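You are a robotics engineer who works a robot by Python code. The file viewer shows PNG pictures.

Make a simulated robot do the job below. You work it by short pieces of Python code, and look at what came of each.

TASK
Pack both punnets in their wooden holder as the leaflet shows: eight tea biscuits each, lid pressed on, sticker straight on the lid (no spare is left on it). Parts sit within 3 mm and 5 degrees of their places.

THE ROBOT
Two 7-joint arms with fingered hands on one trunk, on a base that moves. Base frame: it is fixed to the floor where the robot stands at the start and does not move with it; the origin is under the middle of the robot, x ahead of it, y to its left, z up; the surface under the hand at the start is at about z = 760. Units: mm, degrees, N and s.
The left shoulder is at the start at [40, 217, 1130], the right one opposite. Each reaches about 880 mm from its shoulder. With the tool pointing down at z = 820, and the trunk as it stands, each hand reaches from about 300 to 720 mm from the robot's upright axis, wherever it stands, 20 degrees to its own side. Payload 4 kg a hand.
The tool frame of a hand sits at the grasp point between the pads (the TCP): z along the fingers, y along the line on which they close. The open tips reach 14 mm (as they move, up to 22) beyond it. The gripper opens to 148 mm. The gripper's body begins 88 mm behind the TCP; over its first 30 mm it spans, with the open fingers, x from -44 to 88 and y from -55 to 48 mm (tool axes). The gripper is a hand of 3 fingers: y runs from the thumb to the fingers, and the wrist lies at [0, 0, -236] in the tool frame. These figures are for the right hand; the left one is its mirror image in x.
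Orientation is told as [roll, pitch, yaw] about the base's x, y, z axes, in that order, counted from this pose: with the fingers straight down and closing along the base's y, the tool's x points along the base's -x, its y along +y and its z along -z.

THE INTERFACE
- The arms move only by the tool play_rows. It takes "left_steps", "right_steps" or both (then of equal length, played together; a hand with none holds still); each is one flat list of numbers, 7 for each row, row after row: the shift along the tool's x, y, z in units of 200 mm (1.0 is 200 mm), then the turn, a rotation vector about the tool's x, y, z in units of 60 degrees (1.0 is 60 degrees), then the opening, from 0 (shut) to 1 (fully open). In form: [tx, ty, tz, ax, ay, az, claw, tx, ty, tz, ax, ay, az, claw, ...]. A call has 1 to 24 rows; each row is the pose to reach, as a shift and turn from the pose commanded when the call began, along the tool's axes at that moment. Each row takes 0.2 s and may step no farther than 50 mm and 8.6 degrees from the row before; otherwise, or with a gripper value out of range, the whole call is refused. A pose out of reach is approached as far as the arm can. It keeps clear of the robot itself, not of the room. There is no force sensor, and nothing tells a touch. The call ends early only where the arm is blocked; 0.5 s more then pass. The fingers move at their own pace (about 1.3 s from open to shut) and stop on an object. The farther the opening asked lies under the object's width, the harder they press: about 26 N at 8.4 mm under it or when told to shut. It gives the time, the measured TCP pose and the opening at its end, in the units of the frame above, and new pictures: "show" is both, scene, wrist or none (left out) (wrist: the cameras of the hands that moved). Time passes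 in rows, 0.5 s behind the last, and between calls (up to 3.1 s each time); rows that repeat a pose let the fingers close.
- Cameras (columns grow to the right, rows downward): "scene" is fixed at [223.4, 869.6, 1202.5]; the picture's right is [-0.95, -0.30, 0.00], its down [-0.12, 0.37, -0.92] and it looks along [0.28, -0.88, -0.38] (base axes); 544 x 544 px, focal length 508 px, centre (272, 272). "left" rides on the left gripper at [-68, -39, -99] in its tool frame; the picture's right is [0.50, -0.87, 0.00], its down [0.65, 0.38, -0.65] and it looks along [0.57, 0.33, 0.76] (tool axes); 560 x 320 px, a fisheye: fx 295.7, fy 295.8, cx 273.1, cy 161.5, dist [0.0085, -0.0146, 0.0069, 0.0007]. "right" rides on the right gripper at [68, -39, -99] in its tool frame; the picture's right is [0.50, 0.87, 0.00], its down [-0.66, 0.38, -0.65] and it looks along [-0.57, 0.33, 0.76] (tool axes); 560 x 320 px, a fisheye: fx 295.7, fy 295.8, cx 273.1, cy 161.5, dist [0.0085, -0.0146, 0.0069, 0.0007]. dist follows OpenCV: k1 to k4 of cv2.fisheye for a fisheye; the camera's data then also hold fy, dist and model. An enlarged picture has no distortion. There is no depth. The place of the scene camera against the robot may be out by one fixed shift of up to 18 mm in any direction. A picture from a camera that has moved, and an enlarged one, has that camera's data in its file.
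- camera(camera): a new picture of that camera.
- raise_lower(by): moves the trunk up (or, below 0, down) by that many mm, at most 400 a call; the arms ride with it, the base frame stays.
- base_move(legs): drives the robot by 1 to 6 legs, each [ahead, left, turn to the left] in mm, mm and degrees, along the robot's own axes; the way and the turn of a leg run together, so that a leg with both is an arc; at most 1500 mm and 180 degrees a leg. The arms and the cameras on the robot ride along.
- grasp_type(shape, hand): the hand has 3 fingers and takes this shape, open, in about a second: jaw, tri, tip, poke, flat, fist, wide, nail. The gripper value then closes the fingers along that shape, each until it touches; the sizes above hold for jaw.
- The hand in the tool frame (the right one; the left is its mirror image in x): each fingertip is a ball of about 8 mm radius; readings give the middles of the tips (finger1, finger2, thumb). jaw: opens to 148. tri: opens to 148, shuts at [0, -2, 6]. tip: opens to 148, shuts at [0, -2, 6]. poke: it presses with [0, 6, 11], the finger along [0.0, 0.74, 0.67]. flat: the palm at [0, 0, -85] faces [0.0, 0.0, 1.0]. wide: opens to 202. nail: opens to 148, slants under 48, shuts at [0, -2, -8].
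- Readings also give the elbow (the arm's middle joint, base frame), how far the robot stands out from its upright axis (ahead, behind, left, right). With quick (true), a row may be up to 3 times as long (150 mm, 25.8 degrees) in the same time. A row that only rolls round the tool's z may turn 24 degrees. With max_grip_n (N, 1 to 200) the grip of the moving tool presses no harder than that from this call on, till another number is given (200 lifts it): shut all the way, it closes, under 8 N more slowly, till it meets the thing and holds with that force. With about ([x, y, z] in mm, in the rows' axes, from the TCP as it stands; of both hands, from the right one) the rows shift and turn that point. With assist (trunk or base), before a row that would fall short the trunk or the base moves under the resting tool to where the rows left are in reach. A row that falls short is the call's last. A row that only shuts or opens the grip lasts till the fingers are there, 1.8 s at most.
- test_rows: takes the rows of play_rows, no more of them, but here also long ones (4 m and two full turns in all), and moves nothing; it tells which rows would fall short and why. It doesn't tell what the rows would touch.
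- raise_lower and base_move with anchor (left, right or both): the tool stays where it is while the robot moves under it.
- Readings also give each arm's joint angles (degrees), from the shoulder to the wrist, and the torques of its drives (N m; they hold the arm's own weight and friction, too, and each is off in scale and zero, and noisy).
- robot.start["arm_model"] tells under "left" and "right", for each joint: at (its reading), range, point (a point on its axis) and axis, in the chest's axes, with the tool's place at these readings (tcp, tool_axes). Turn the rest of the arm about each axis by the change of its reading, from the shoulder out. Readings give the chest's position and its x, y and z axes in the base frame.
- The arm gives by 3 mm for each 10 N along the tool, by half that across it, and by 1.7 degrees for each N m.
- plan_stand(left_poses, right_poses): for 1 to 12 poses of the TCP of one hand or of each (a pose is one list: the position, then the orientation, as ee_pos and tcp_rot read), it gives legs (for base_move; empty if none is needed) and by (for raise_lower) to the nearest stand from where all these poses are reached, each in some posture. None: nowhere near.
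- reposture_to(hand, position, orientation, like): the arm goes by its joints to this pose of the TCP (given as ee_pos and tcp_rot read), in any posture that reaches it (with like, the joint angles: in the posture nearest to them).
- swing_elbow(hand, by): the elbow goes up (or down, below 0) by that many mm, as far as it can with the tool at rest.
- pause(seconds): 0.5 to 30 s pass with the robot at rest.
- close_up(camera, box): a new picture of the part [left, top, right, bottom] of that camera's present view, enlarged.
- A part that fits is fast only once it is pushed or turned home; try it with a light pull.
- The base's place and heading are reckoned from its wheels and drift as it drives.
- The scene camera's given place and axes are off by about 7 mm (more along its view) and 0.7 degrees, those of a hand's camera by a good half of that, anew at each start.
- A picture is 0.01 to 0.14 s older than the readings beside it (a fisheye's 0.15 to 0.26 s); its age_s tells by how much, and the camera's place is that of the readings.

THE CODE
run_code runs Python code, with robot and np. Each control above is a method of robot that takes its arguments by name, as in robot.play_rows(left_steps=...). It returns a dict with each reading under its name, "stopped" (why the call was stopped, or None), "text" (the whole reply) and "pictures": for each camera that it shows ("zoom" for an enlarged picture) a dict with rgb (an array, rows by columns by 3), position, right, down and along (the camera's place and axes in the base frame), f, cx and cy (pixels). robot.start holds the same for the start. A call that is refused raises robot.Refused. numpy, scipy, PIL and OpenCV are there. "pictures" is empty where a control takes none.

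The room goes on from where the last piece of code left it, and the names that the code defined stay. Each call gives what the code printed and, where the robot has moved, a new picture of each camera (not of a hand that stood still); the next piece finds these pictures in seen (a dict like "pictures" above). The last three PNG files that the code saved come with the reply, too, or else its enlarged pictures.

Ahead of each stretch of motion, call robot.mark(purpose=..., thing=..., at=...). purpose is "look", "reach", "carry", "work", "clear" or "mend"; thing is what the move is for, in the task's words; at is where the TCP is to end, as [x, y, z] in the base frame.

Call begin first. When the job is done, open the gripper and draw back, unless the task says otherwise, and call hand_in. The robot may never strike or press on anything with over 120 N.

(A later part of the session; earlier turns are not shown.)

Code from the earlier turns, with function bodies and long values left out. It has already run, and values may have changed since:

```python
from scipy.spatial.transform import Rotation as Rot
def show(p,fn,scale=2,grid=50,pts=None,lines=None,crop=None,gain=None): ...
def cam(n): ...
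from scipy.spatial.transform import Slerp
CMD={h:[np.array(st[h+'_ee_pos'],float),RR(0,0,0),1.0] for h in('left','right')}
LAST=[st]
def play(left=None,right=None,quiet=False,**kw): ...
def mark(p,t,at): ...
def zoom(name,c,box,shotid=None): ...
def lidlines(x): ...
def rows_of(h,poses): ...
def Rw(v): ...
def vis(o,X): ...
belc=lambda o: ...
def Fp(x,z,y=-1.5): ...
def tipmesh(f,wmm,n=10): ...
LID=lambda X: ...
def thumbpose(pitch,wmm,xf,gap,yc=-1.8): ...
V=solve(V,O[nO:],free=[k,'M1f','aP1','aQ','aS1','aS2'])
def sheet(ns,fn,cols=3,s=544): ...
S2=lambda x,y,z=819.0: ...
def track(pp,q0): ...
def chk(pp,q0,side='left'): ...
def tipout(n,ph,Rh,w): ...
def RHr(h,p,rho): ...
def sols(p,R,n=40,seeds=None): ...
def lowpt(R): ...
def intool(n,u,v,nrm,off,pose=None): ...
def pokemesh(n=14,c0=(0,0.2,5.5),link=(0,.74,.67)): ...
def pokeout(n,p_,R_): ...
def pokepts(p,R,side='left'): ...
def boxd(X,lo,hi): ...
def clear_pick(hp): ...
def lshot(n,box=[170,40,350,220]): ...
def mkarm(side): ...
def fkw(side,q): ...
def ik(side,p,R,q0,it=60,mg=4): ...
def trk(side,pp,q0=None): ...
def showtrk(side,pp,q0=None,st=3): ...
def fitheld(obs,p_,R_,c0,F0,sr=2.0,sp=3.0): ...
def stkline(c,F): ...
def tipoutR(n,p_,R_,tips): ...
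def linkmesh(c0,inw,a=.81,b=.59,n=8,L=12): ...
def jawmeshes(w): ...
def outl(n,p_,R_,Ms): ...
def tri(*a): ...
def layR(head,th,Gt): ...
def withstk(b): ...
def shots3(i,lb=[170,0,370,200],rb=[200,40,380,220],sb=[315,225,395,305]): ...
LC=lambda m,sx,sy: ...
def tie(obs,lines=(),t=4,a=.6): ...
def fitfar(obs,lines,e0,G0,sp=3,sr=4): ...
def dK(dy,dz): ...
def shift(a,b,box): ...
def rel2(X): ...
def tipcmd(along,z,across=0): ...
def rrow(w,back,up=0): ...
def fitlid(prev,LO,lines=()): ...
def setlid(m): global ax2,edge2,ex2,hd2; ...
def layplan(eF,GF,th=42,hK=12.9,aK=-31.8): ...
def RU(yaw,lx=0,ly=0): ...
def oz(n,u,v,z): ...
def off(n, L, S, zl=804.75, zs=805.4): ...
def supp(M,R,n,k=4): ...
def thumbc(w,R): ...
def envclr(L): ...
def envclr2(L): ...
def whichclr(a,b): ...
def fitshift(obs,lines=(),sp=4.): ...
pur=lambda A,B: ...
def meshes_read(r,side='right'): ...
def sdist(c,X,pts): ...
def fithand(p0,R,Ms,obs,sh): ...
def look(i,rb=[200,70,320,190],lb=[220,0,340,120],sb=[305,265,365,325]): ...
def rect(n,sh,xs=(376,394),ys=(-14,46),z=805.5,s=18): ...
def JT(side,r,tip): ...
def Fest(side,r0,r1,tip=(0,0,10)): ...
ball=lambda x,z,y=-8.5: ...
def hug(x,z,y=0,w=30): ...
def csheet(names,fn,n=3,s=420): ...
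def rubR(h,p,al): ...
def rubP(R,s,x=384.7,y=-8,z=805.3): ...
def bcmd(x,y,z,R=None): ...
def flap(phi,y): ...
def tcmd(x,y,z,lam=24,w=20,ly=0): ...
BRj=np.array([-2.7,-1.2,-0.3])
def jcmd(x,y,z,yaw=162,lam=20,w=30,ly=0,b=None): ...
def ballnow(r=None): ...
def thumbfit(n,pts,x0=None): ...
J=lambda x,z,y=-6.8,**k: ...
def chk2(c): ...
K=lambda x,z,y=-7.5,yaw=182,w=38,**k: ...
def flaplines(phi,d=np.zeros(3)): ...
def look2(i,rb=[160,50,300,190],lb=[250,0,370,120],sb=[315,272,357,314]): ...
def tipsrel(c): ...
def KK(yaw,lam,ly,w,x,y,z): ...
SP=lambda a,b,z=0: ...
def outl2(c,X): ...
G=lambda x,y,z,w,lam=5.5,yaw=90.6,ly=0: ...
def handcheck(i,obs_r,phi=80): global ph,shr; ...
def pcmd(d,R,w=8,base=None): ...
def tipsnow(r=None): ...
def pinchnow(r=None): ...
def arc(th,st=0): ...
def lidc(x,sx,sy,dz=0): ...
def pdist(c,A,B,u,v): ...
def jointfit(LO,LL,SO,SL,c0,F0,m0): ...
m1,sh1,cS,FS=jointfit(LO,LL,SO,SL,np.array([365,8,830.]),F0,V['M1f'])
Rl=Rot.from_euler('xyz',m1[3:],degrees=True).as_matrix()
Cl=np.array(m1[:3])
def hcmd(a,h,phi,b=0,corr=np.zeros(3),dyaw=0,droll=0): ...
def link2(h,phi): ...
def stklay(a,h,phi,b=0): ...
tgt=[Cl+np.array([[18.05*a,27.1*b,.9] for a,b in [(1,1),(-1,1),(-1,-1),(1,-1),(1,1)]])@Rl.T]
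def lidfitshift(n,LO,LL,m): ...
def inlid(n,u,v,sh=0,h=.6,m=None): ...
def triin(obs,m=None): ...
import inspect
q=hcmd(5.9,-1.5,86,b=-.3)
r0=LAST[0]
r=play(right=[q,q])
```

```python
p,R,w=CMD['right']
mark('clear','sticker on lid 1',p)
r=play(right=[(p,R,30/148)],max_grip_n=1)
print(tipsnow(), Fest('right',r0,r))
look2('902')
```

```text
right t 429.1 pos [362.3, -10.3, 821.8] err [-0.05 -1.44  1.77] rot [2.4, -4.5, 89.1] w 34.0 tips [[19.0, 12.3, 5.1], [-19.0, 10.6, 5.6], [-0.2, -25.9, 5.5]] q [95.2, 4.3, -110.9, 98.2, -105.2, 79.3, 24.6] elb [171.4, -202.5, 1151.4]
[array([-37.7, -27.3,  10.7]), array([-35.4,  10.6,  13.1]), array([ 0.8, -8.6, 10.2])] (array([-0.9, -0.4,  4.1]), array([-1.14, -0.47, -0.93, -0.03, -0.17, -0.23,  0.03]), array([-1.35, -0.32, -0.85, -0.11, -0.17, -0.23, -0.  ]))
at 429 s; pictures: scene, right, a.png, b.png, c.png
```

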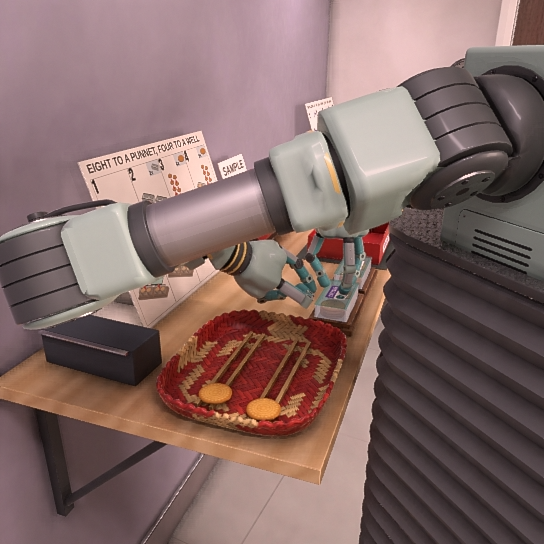

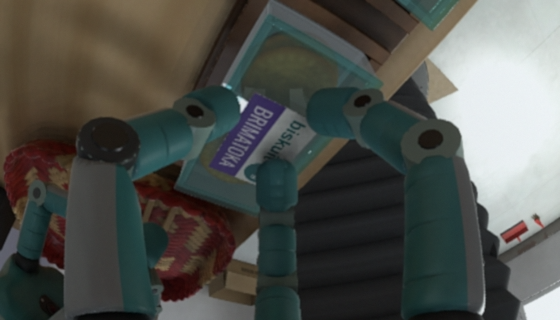

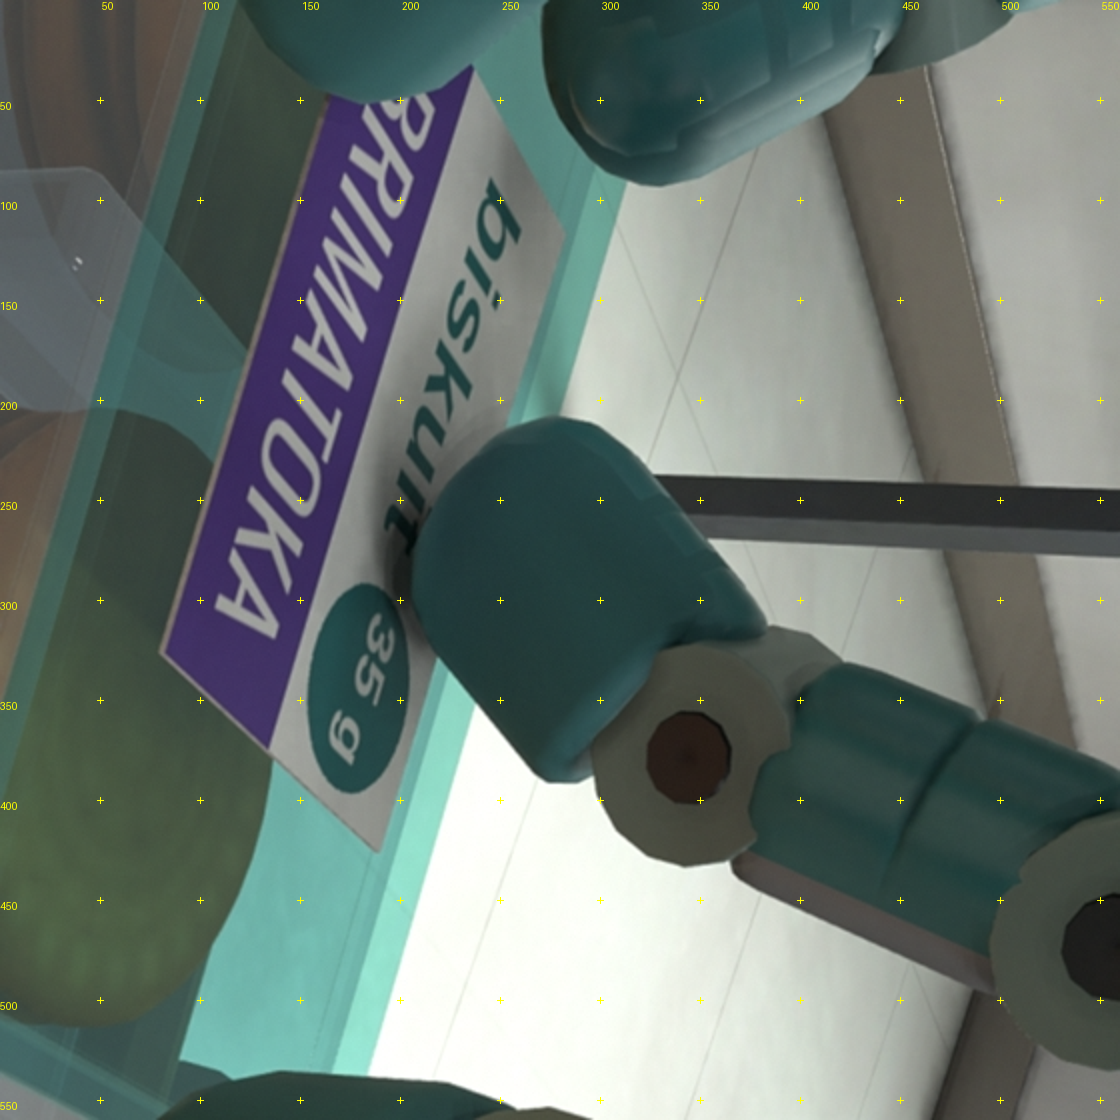

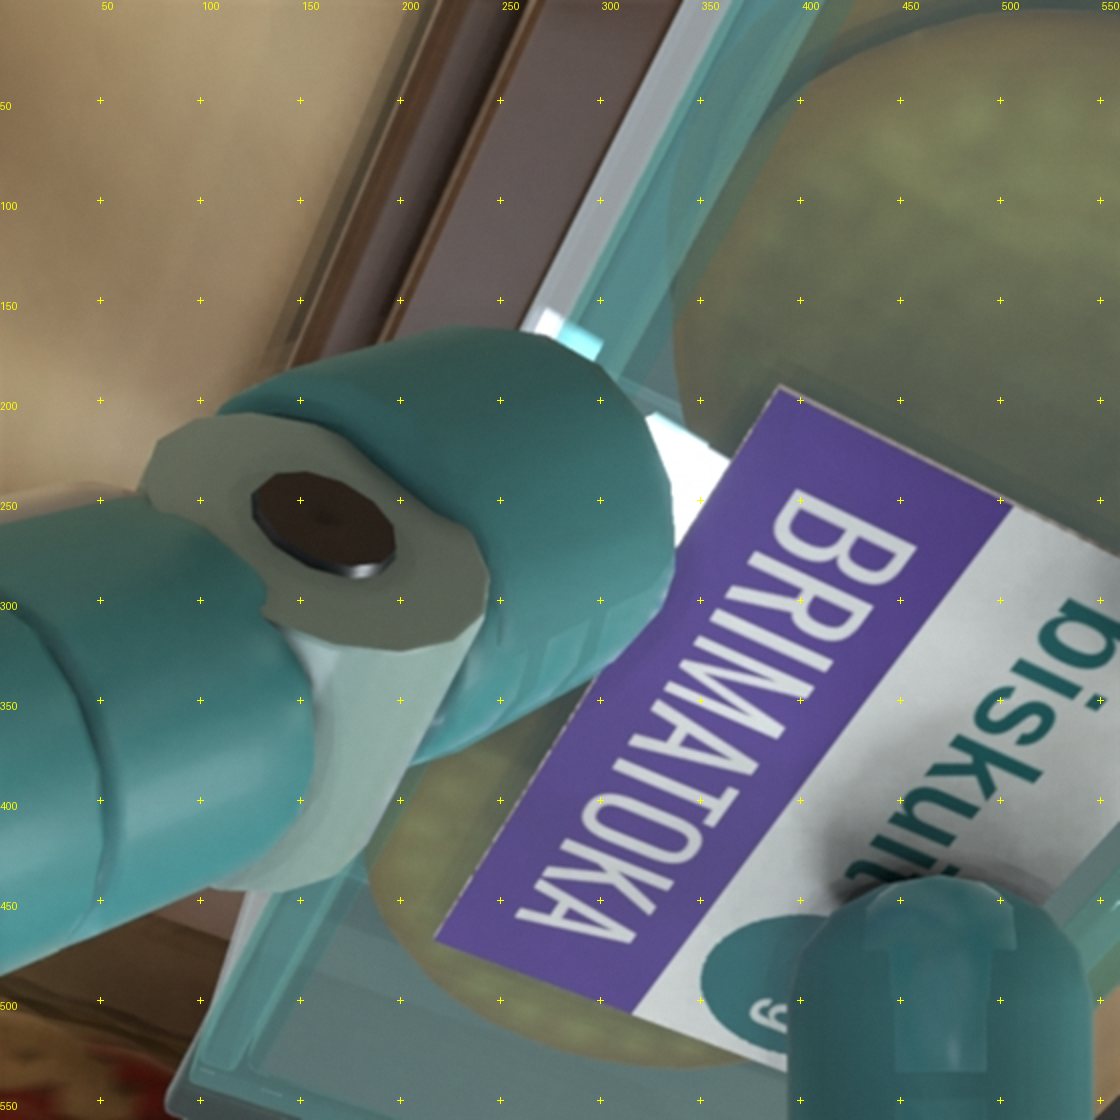

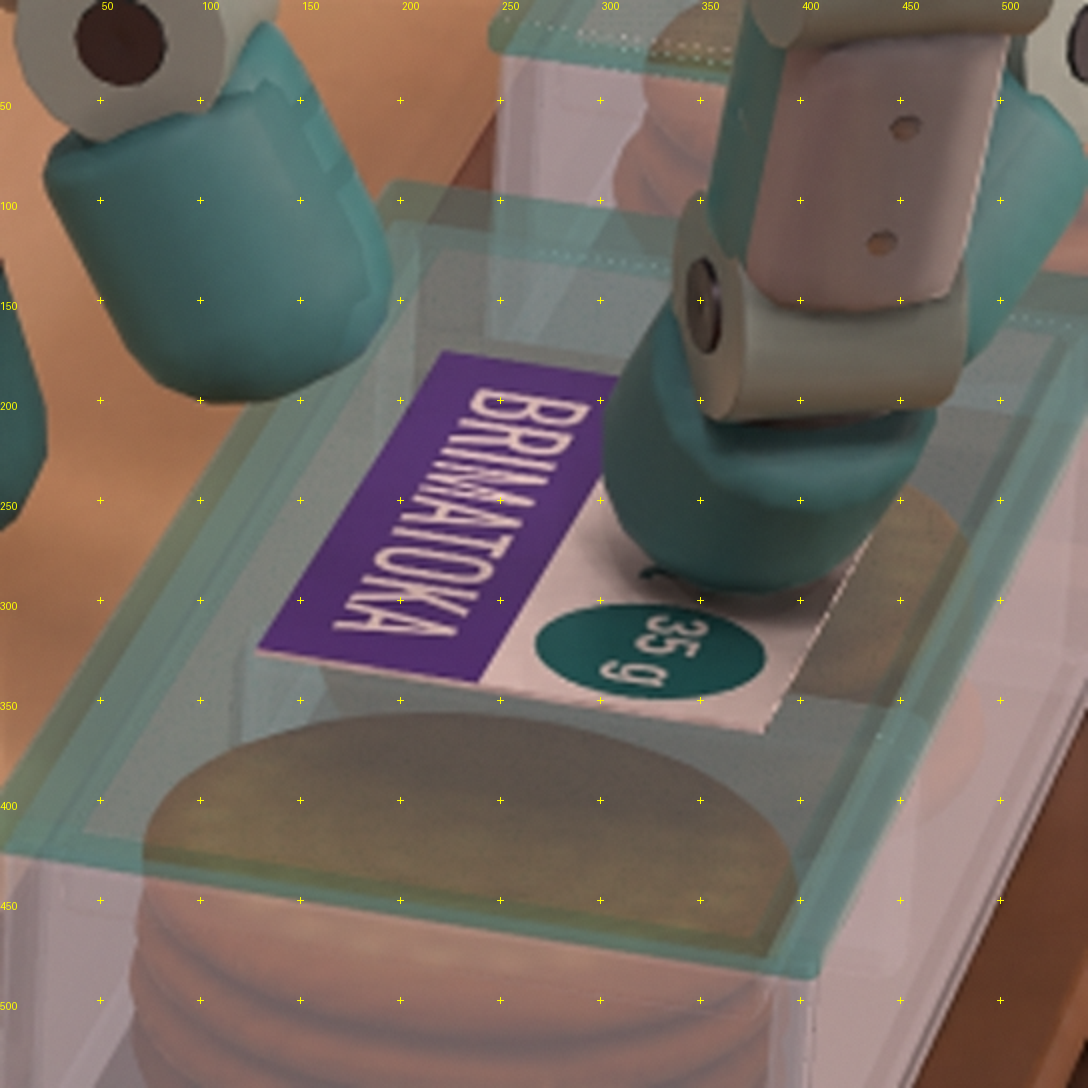

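```python
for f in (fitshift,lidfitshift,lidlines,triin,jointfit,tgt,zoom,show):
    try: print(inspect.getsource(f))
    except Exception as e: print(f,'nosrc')
zoom('s903','scene',[308,268,364,324]); show(cam('s903'),'c.png',scale=2,grid=50)
zoom('r903','right',[165,0,385,220]); show(cam('r903'),'b.png',scale=2,grid=50)
```

```text
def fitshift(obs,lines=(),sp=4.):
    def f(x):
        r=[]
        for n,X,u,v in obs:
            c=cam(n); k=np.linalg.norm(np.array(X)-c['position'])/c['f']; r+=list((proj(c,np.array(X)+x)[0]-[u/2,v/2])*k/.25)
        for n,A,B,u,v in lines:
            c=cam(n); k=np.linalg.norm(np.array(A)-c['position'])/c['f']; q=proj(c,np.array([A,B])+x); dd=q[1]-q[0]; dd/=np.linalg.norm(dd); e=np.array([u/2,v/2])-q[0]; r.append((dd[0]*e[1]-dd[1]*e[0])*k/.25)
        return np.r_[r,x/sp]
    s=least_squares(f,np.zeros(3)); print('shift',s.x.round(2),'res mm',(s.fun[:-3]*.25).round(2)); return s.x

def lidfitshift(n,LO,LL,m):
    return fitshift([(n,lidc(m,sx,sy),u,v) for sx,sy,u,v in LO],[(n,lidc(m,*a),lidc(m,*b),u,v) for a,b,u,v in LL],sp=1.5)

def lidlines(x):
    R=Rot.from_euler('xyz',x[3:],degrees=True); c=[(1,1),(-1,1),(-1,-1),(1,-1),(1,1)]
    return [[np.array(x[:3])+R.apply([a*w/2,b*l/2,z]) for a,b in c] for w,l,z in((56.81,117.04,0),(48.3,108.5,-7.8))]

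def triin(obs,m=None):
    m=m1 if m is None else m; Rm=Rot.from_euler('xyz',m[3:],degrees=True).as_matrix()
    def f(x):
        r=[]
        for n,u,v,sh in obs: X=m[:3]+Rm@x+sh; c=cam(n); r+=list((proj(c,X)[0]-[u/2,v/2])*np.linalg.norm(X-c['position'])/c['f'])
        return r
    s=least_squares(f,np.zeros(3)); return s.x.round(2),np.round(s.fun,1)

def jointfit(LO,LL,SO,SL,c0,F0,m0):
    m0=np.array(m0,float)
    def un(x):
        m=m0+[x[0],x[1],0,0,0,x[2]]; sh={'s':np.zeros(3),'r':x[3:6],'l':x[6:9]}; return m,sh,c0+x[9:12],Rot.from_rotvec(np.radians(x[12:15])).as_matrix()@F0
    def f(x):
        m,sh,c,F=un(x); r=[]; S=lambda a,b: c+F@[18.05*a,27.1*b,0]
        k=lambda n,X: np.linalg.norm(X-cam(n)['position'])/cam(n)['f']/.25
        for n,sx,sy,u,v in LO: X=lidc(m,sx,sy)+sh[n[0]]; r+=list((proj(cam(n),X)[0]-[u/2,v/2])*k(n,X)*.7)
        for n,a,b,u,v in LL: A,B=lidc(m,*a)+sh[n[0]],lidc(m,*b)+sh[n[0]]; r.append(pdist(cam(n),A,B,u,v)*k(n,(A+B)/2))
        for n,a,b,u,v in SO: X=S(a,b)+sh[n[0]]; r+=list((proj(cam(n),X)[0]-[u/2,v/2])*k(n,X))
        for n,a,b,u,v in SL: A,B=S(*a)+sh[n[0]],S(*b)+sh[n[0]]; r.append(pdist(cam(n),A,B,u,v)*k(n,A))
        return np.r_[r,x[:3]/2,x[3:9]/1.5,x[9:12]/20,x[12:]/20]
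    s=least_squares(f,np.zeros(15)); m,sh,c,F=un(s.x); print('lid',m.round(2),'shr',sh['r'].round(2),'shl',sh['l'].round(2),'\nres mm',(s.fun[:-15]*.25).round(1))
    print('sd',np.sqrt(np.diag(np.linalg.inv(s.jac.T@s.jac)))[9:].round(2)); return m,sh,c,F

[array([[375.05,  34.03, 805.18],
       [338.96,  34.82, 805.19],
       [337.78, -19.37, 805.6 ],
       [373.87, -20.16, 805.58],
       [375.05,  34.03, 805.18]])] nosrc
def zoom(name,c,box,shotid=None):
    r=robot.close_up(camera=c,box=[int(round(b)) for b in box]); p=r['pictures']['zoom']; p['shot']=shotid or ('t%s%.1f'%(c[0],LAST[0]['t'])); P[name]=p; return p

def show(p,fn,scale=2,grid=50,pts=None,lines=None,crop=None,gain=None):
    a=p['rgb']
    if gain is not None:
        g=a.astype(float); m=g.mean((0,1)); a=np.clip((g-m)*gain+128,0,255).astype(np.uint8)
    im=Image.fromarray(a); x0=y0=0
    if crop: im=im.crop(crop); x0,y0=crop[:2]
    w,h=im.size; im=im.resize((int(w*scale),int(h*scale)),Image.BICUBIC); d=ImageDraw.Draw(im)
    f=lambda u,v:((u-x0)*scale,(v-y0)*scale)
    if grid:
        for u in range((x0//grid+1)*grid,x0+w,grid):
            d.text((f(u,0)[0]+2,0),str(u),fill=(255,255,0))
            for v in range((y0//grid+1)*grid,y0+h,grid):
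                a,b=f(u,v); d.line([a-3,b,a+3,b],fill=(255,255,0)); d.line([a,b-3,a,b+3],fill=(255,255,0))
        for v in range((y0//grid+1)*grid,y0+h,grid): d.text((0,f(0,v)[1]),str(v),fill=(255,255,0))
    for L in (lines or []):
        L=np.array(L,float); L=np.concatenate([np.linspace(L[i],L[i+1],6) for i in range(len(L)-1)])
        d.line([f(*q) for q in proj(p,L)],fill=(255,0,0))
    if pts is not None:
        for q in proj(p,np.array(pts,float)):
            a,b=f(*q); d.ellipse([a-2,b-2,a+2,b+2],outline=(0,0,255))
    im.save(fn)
at 429 s; pictures: c.png, b.png
```

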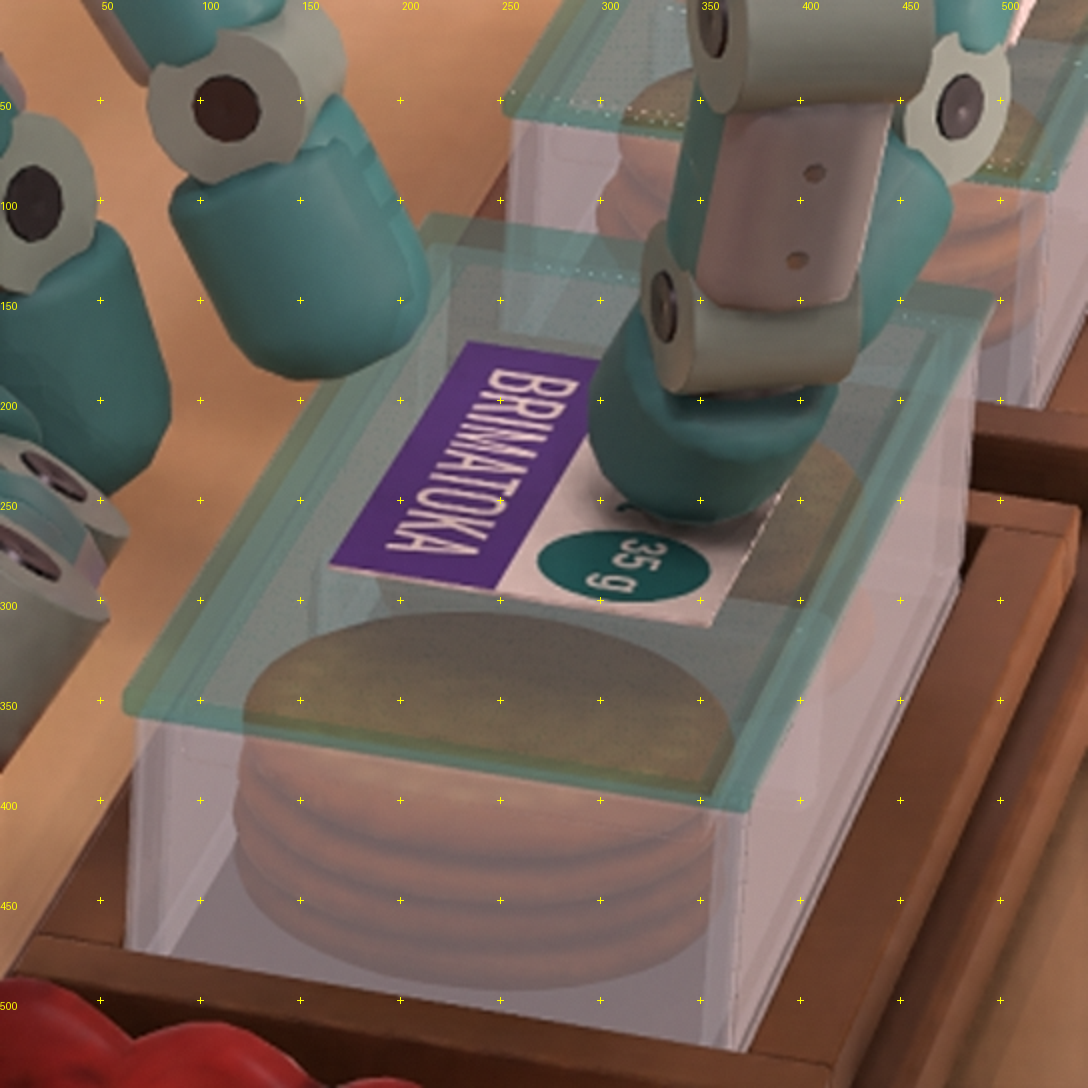

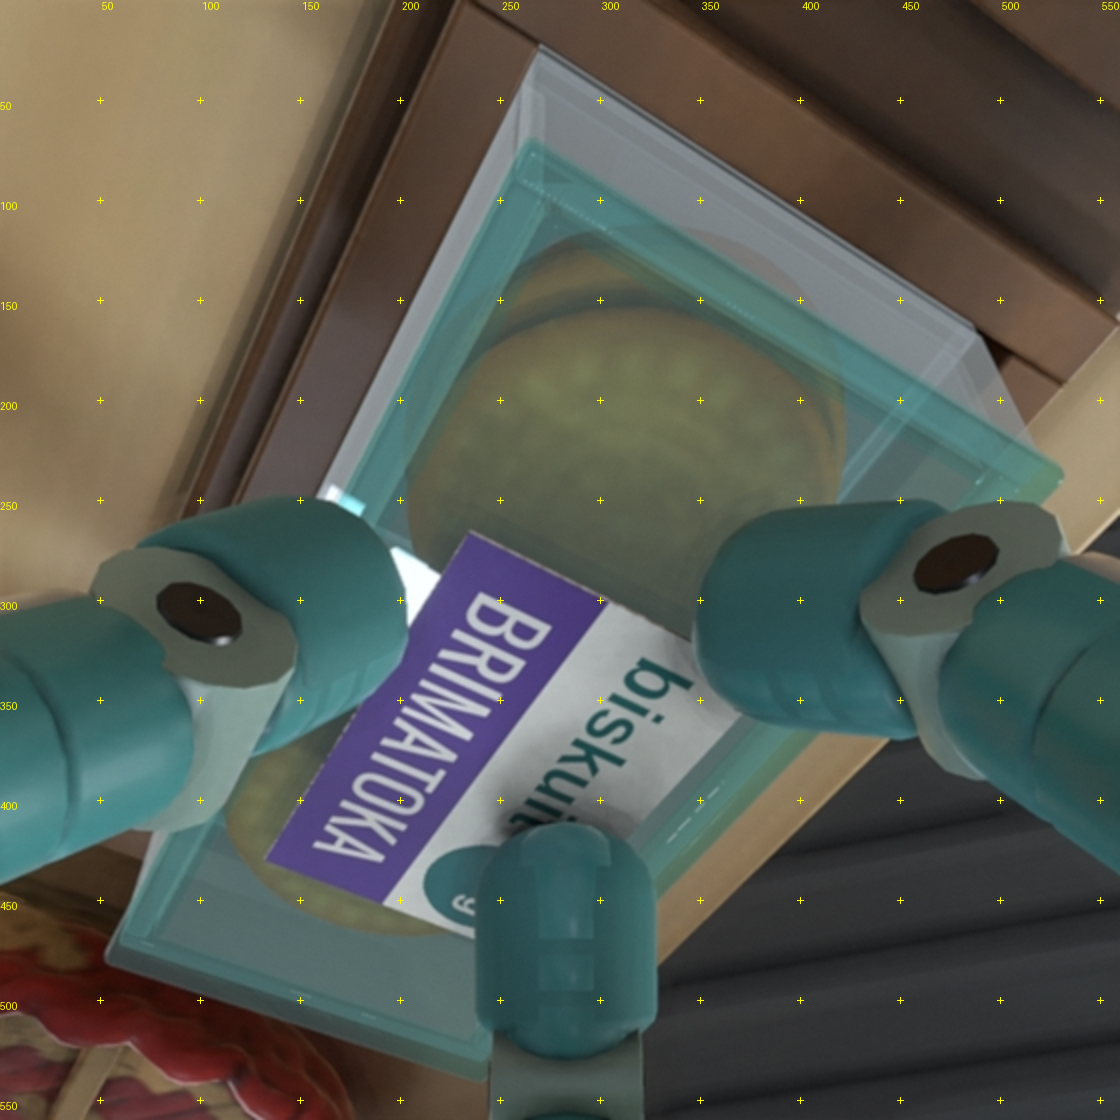

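```python
import cv2
def homo(lidpx,pts):
    src=np.float32(lidpx); dst=np.float32([[28.4,58.5],[-28.4,58.5],[-28.4,-58.5],[28.4,-58.5]])
    H=cv2.getPerspectiveTransform(src,dst); return cv2.perspectiveTransform(np.float32([pts]),H)[0].round(1)
print(homo([(122,698),(748,796),(995,290),(428,212)],[(329,566),(712,626),(468,342)]))
LO=[('s903',1,1,122,698),('s903',-1,1,748,796),('s903',-1,-1,995,290),('s903',1,-1,428,212),
    ('r903',1,-1,531,139),('r903',-1,-1,1064,471),('r903',1,1,104,958)]
LL=[('r903',(1,1),(-1,1),480,1079)]
SO=[('s903',1,1,329,564),('s903',-1,1,712,624),('s903',1,-1,468,341),('r903',1,-1,470,530),('r903',1,1,264,859),('l902',1,1,159,651),('l902',-1,1,378,852),('l902',-1,-1,567,236)]
SL=[('r903',(1,-1),(-1,-1),690,639),('r903',(1,1),(-1,1),474,938),('r903',(-1,1),(-1,-1),700,760)]
LL+=[('l902',(-1,1),(-1,-1),372,1065),('l902',(-1,1),(-1,-1),620,200)]
m,sh,c,F=jointfit(LO,LL,SO,SL,Cl+Rl@[0,0,.6],Rl,m1)
Rm=Rot.from_euler('xyz',m[3:],degrees=True).as_matrix()
print('sticker in lid',(Rm.T@(c-m[:3])).round(2),Rot.from_matrix(Rm.T@F).as_euler('xyz',degrees=True).round(2))
```

```text
[[ 17.6  25.2]
 [-18.2  25.7]
 [ 17.3 -28.7]]
lid [358.37   7.32 804.49  -0.43   0.02  -1.12] shr [ 3.16 -3.47  1.3 ] shl [ 2.02 -1.63  0.56] 
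res mm [ 0.4 -0.1  0.  -0.1 -0.4 -0.3  0.  -0.4 -0.1  0.3  0.2  0.4  0.1  0.   0.1  0.8 -0.3 -0.   0.2 -0.   0.1 -0.  -0.1  0.  -0.2 -0.2 -0.1  0.4  0.1  0.1  0.2
  0.1 -0.   0.   0.  -0. ]
sd [0.14 0.32 0.16 0.23 0.33 0.18]
sticker in lid [-0.91  0.99  0.93] [ 0.09  0.27 -0.58]
at 429 s; pictures: none, as the robot has not moved
```

```python
m1=m.copy(); V['M1h']=m1.copy(); Cl=m1[:3].copy(); Rl=Rot.from_euler('xyz',m1[3:],degrees=True).as_matrix()
print(BRj)
def D(a,b,z,w=5):
    X=Cl+Rl@[a-.7,b,0]
    return G(X[0]-384.4,X[1],z,w,lam=0.3,yaw=89)
p,R,w=CMD['right']
pp=[(p+[0,0,6],R,30/148)]
h0=D(13.5,-14,19,w=5)
Rmid=Slerp([0,1],Rot.from_matrix([R,h0[1]]))(.5).as_matrix()
pp+=[((p+h0[0])/2+[0,0,5],Rmid,28/148),D(13.5,-14,19),D(13.5,-14,14)]
pp+=[D(13.5,-14,7),D(13.5,-14,4.5),D(13.5,-14,4.5)]
for q in pp: print(q[0].round(1),round(q[2]*148,1))
print(robot.test_rows(right_steps=rows_of('right',pp))['text'])
```

```text
[-2.7 -1.2 -0.3]
[362.4  -8.9 826. ] 30.0
[362.7  -7.2 830. ] 28.0
[363.1  -5.5 830. ] 5.0
[363.1  -5.5 825. ] 5.0
[363.1  -5.5 818. ] 5.0
[363.1  -5.5 815.5] 5.0
[363.1  -5.5 815.5] 5.0
every row is in reach
right fingertips at the last pose, as now bent (base frame): [[350.0, -27.0, 810.0], [352.0, 11.0, 809.0], [388.0, -8.0, 810.0]]
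at 429 s; pictures: scene
```

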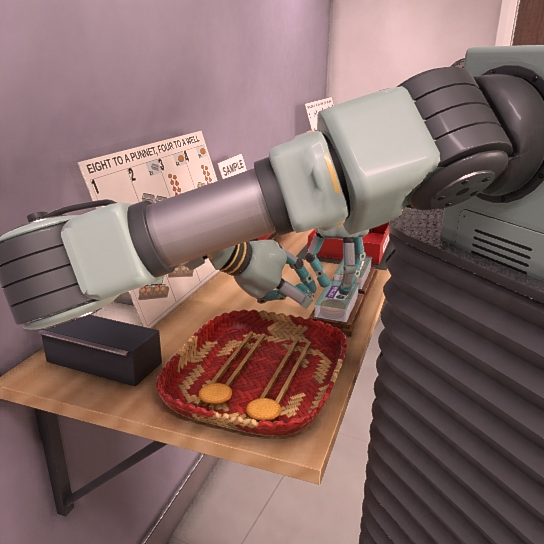

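```python
mark('work','press sticker 1 onto the lid',pp[-1][0])
r=play(right=pp,max_grip_n=200)
print(tipsnow(), Fest('right',r0,r))
look2('904',rb=[165,0,385,220],sb=[308,268,364,324])
```

```text
right t 430.9 pos [364.1, -8.0, 818.0] err [ 0.97 -2.45  2.55] rot [0.3, 0.0, 89.0] w 8.4 tips [[5.9, 3.3, 3.1], [-4.7, 2.9, 3.0], [0.0, -7.6, 2.8]] q [96.4, 2.1, -112.6, 100.7, -110.1, 79.2, 31.1] elb [180.1, -191.8, 1158.1]
[array([-26.5, -12.4,   9.9]), array([-25.9,  -1.8,  10. ]), array([-15.5,  -6.7,  10.1])] (array([-0.2, -0.6,  8.5]), array([-2.77, -0.66, -2.28,  0.76,  0.01, -0.15,  0.04]), array([-3.18, -0.57, -2.13,  0.27,  0.05, -0.14,  0.  ]))
at 431 s; pictures: scene, right, a.png, b.png, c.png
```

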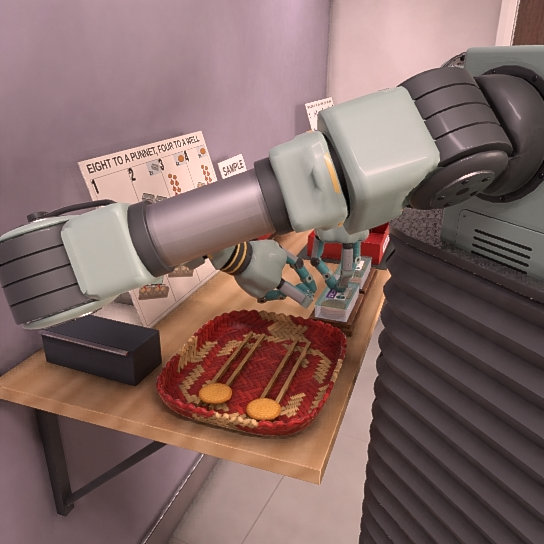

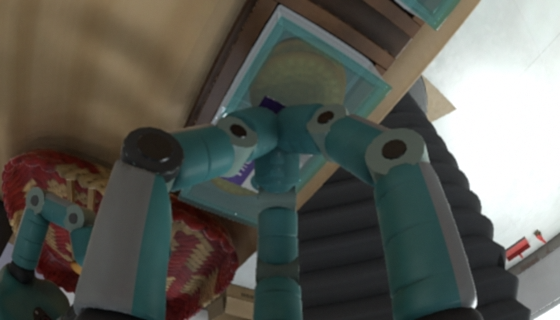

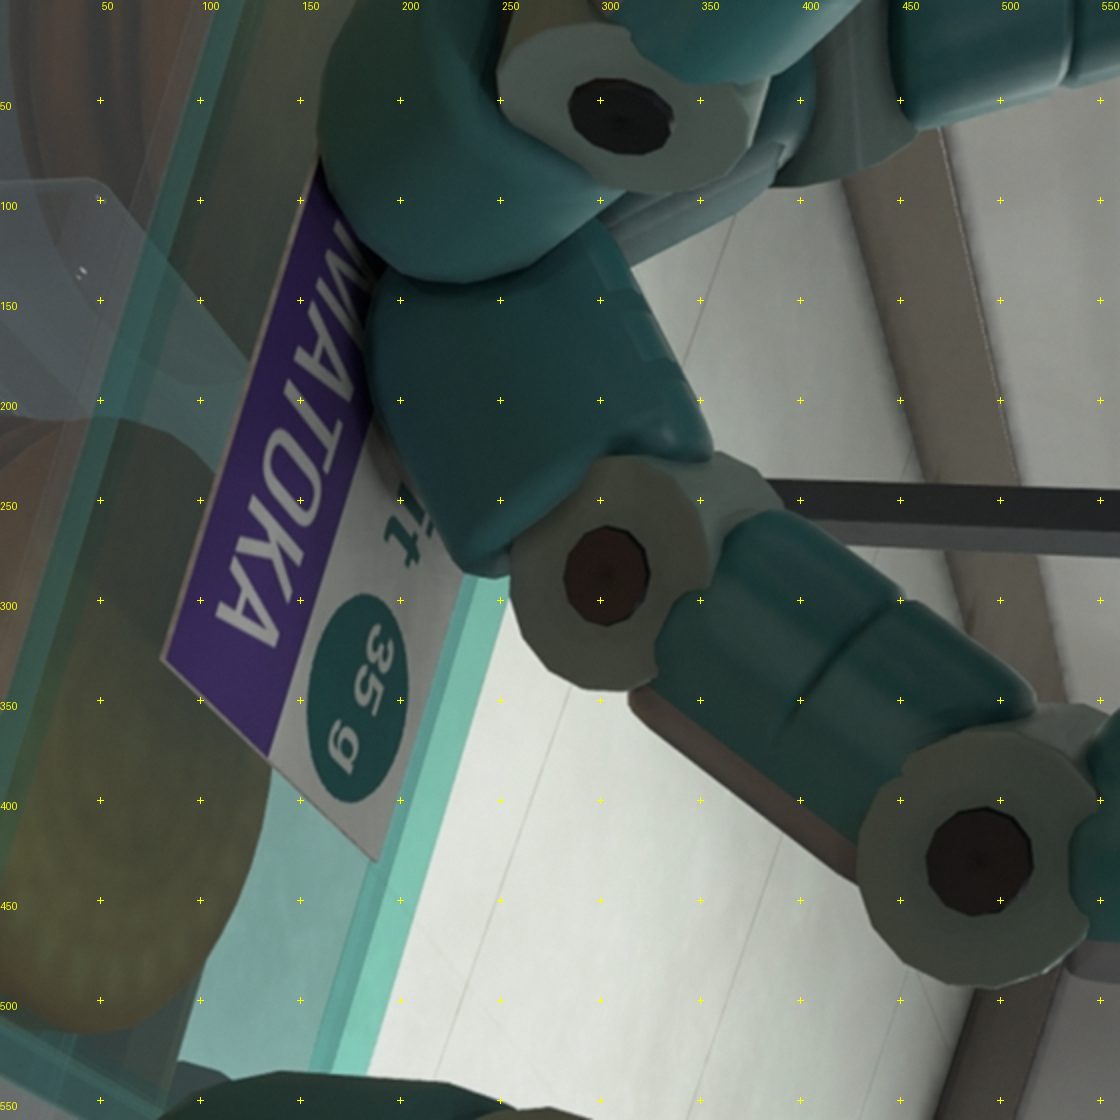

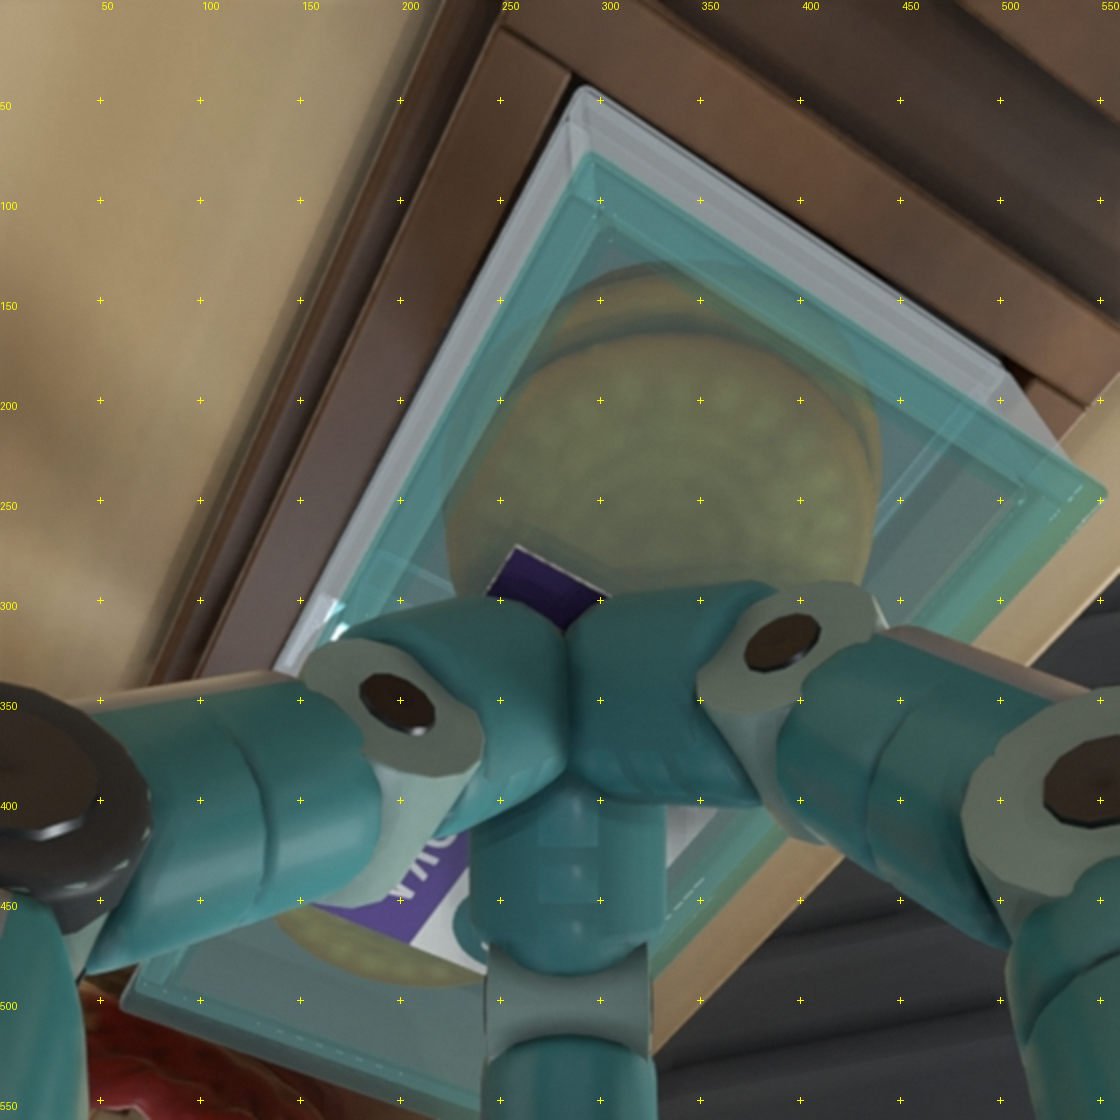

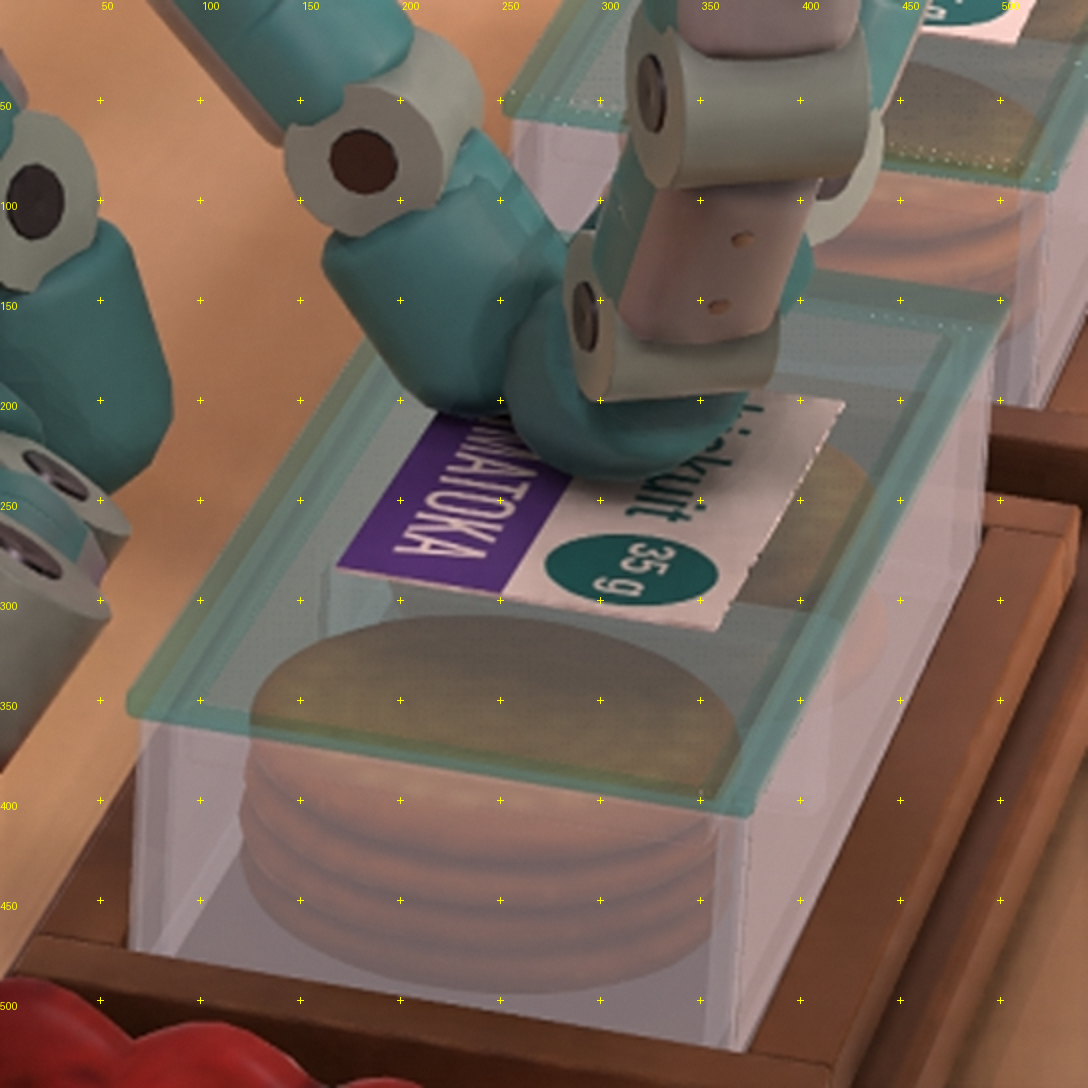

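```python
pp=[]; prev=(13.5,-14)
for a,b in [(13.7,0),(13.7,16),(1.7,14),(1.7,-10)]:
    pp+=[D(*prev,12),D((prev[0]*.25+a*.75),(prev[1]*.25+b*.75),15),D(a,b,10),D(a,b,3),D(a,b,2.5),D(a,b,2.5)]
    prev=(a,b)
mark('work','press sticker 1 onto the lid',pp[-1][0])
r=play(right=pp)
print(tipsnow(), Fest('right',r0,r))
look2('905',rb=[165,0,385,220],sb=[308,268,364,324])
```

```text
right t 436.3 pos [350.2, -3.2, 819.9] err [-1.21 -1.88  6.45] rot [-0.1, -0.1, 89.3] w 7.3 tips [[8.6, 5.3, 4.7], [-9.7, 4.0, 4.8], [-0.4, -10.1, 5.4]] q [96.6, 3.2, -112.4, 104.2, -111.3, 79.0, 33.6] elb [177.0, -196.3, 1160.7]
[array([-42.4, -10.3,  10.1]), array([-40.9,   8. ,  10.1]), array([-26.9,  -1.5,   9.5])] (array([-0.4,  1.7, 17.2]), array([-5.32,  0.48, -5.26,  0.14, -0.31,  0.06, -0.04]), array([-5.59,  0.08, -5.14, -0.23, -0.3 ,  0.09, -0.  ]))
at 436 s; pictures: scene, right, a.png, b.png, c.png
```

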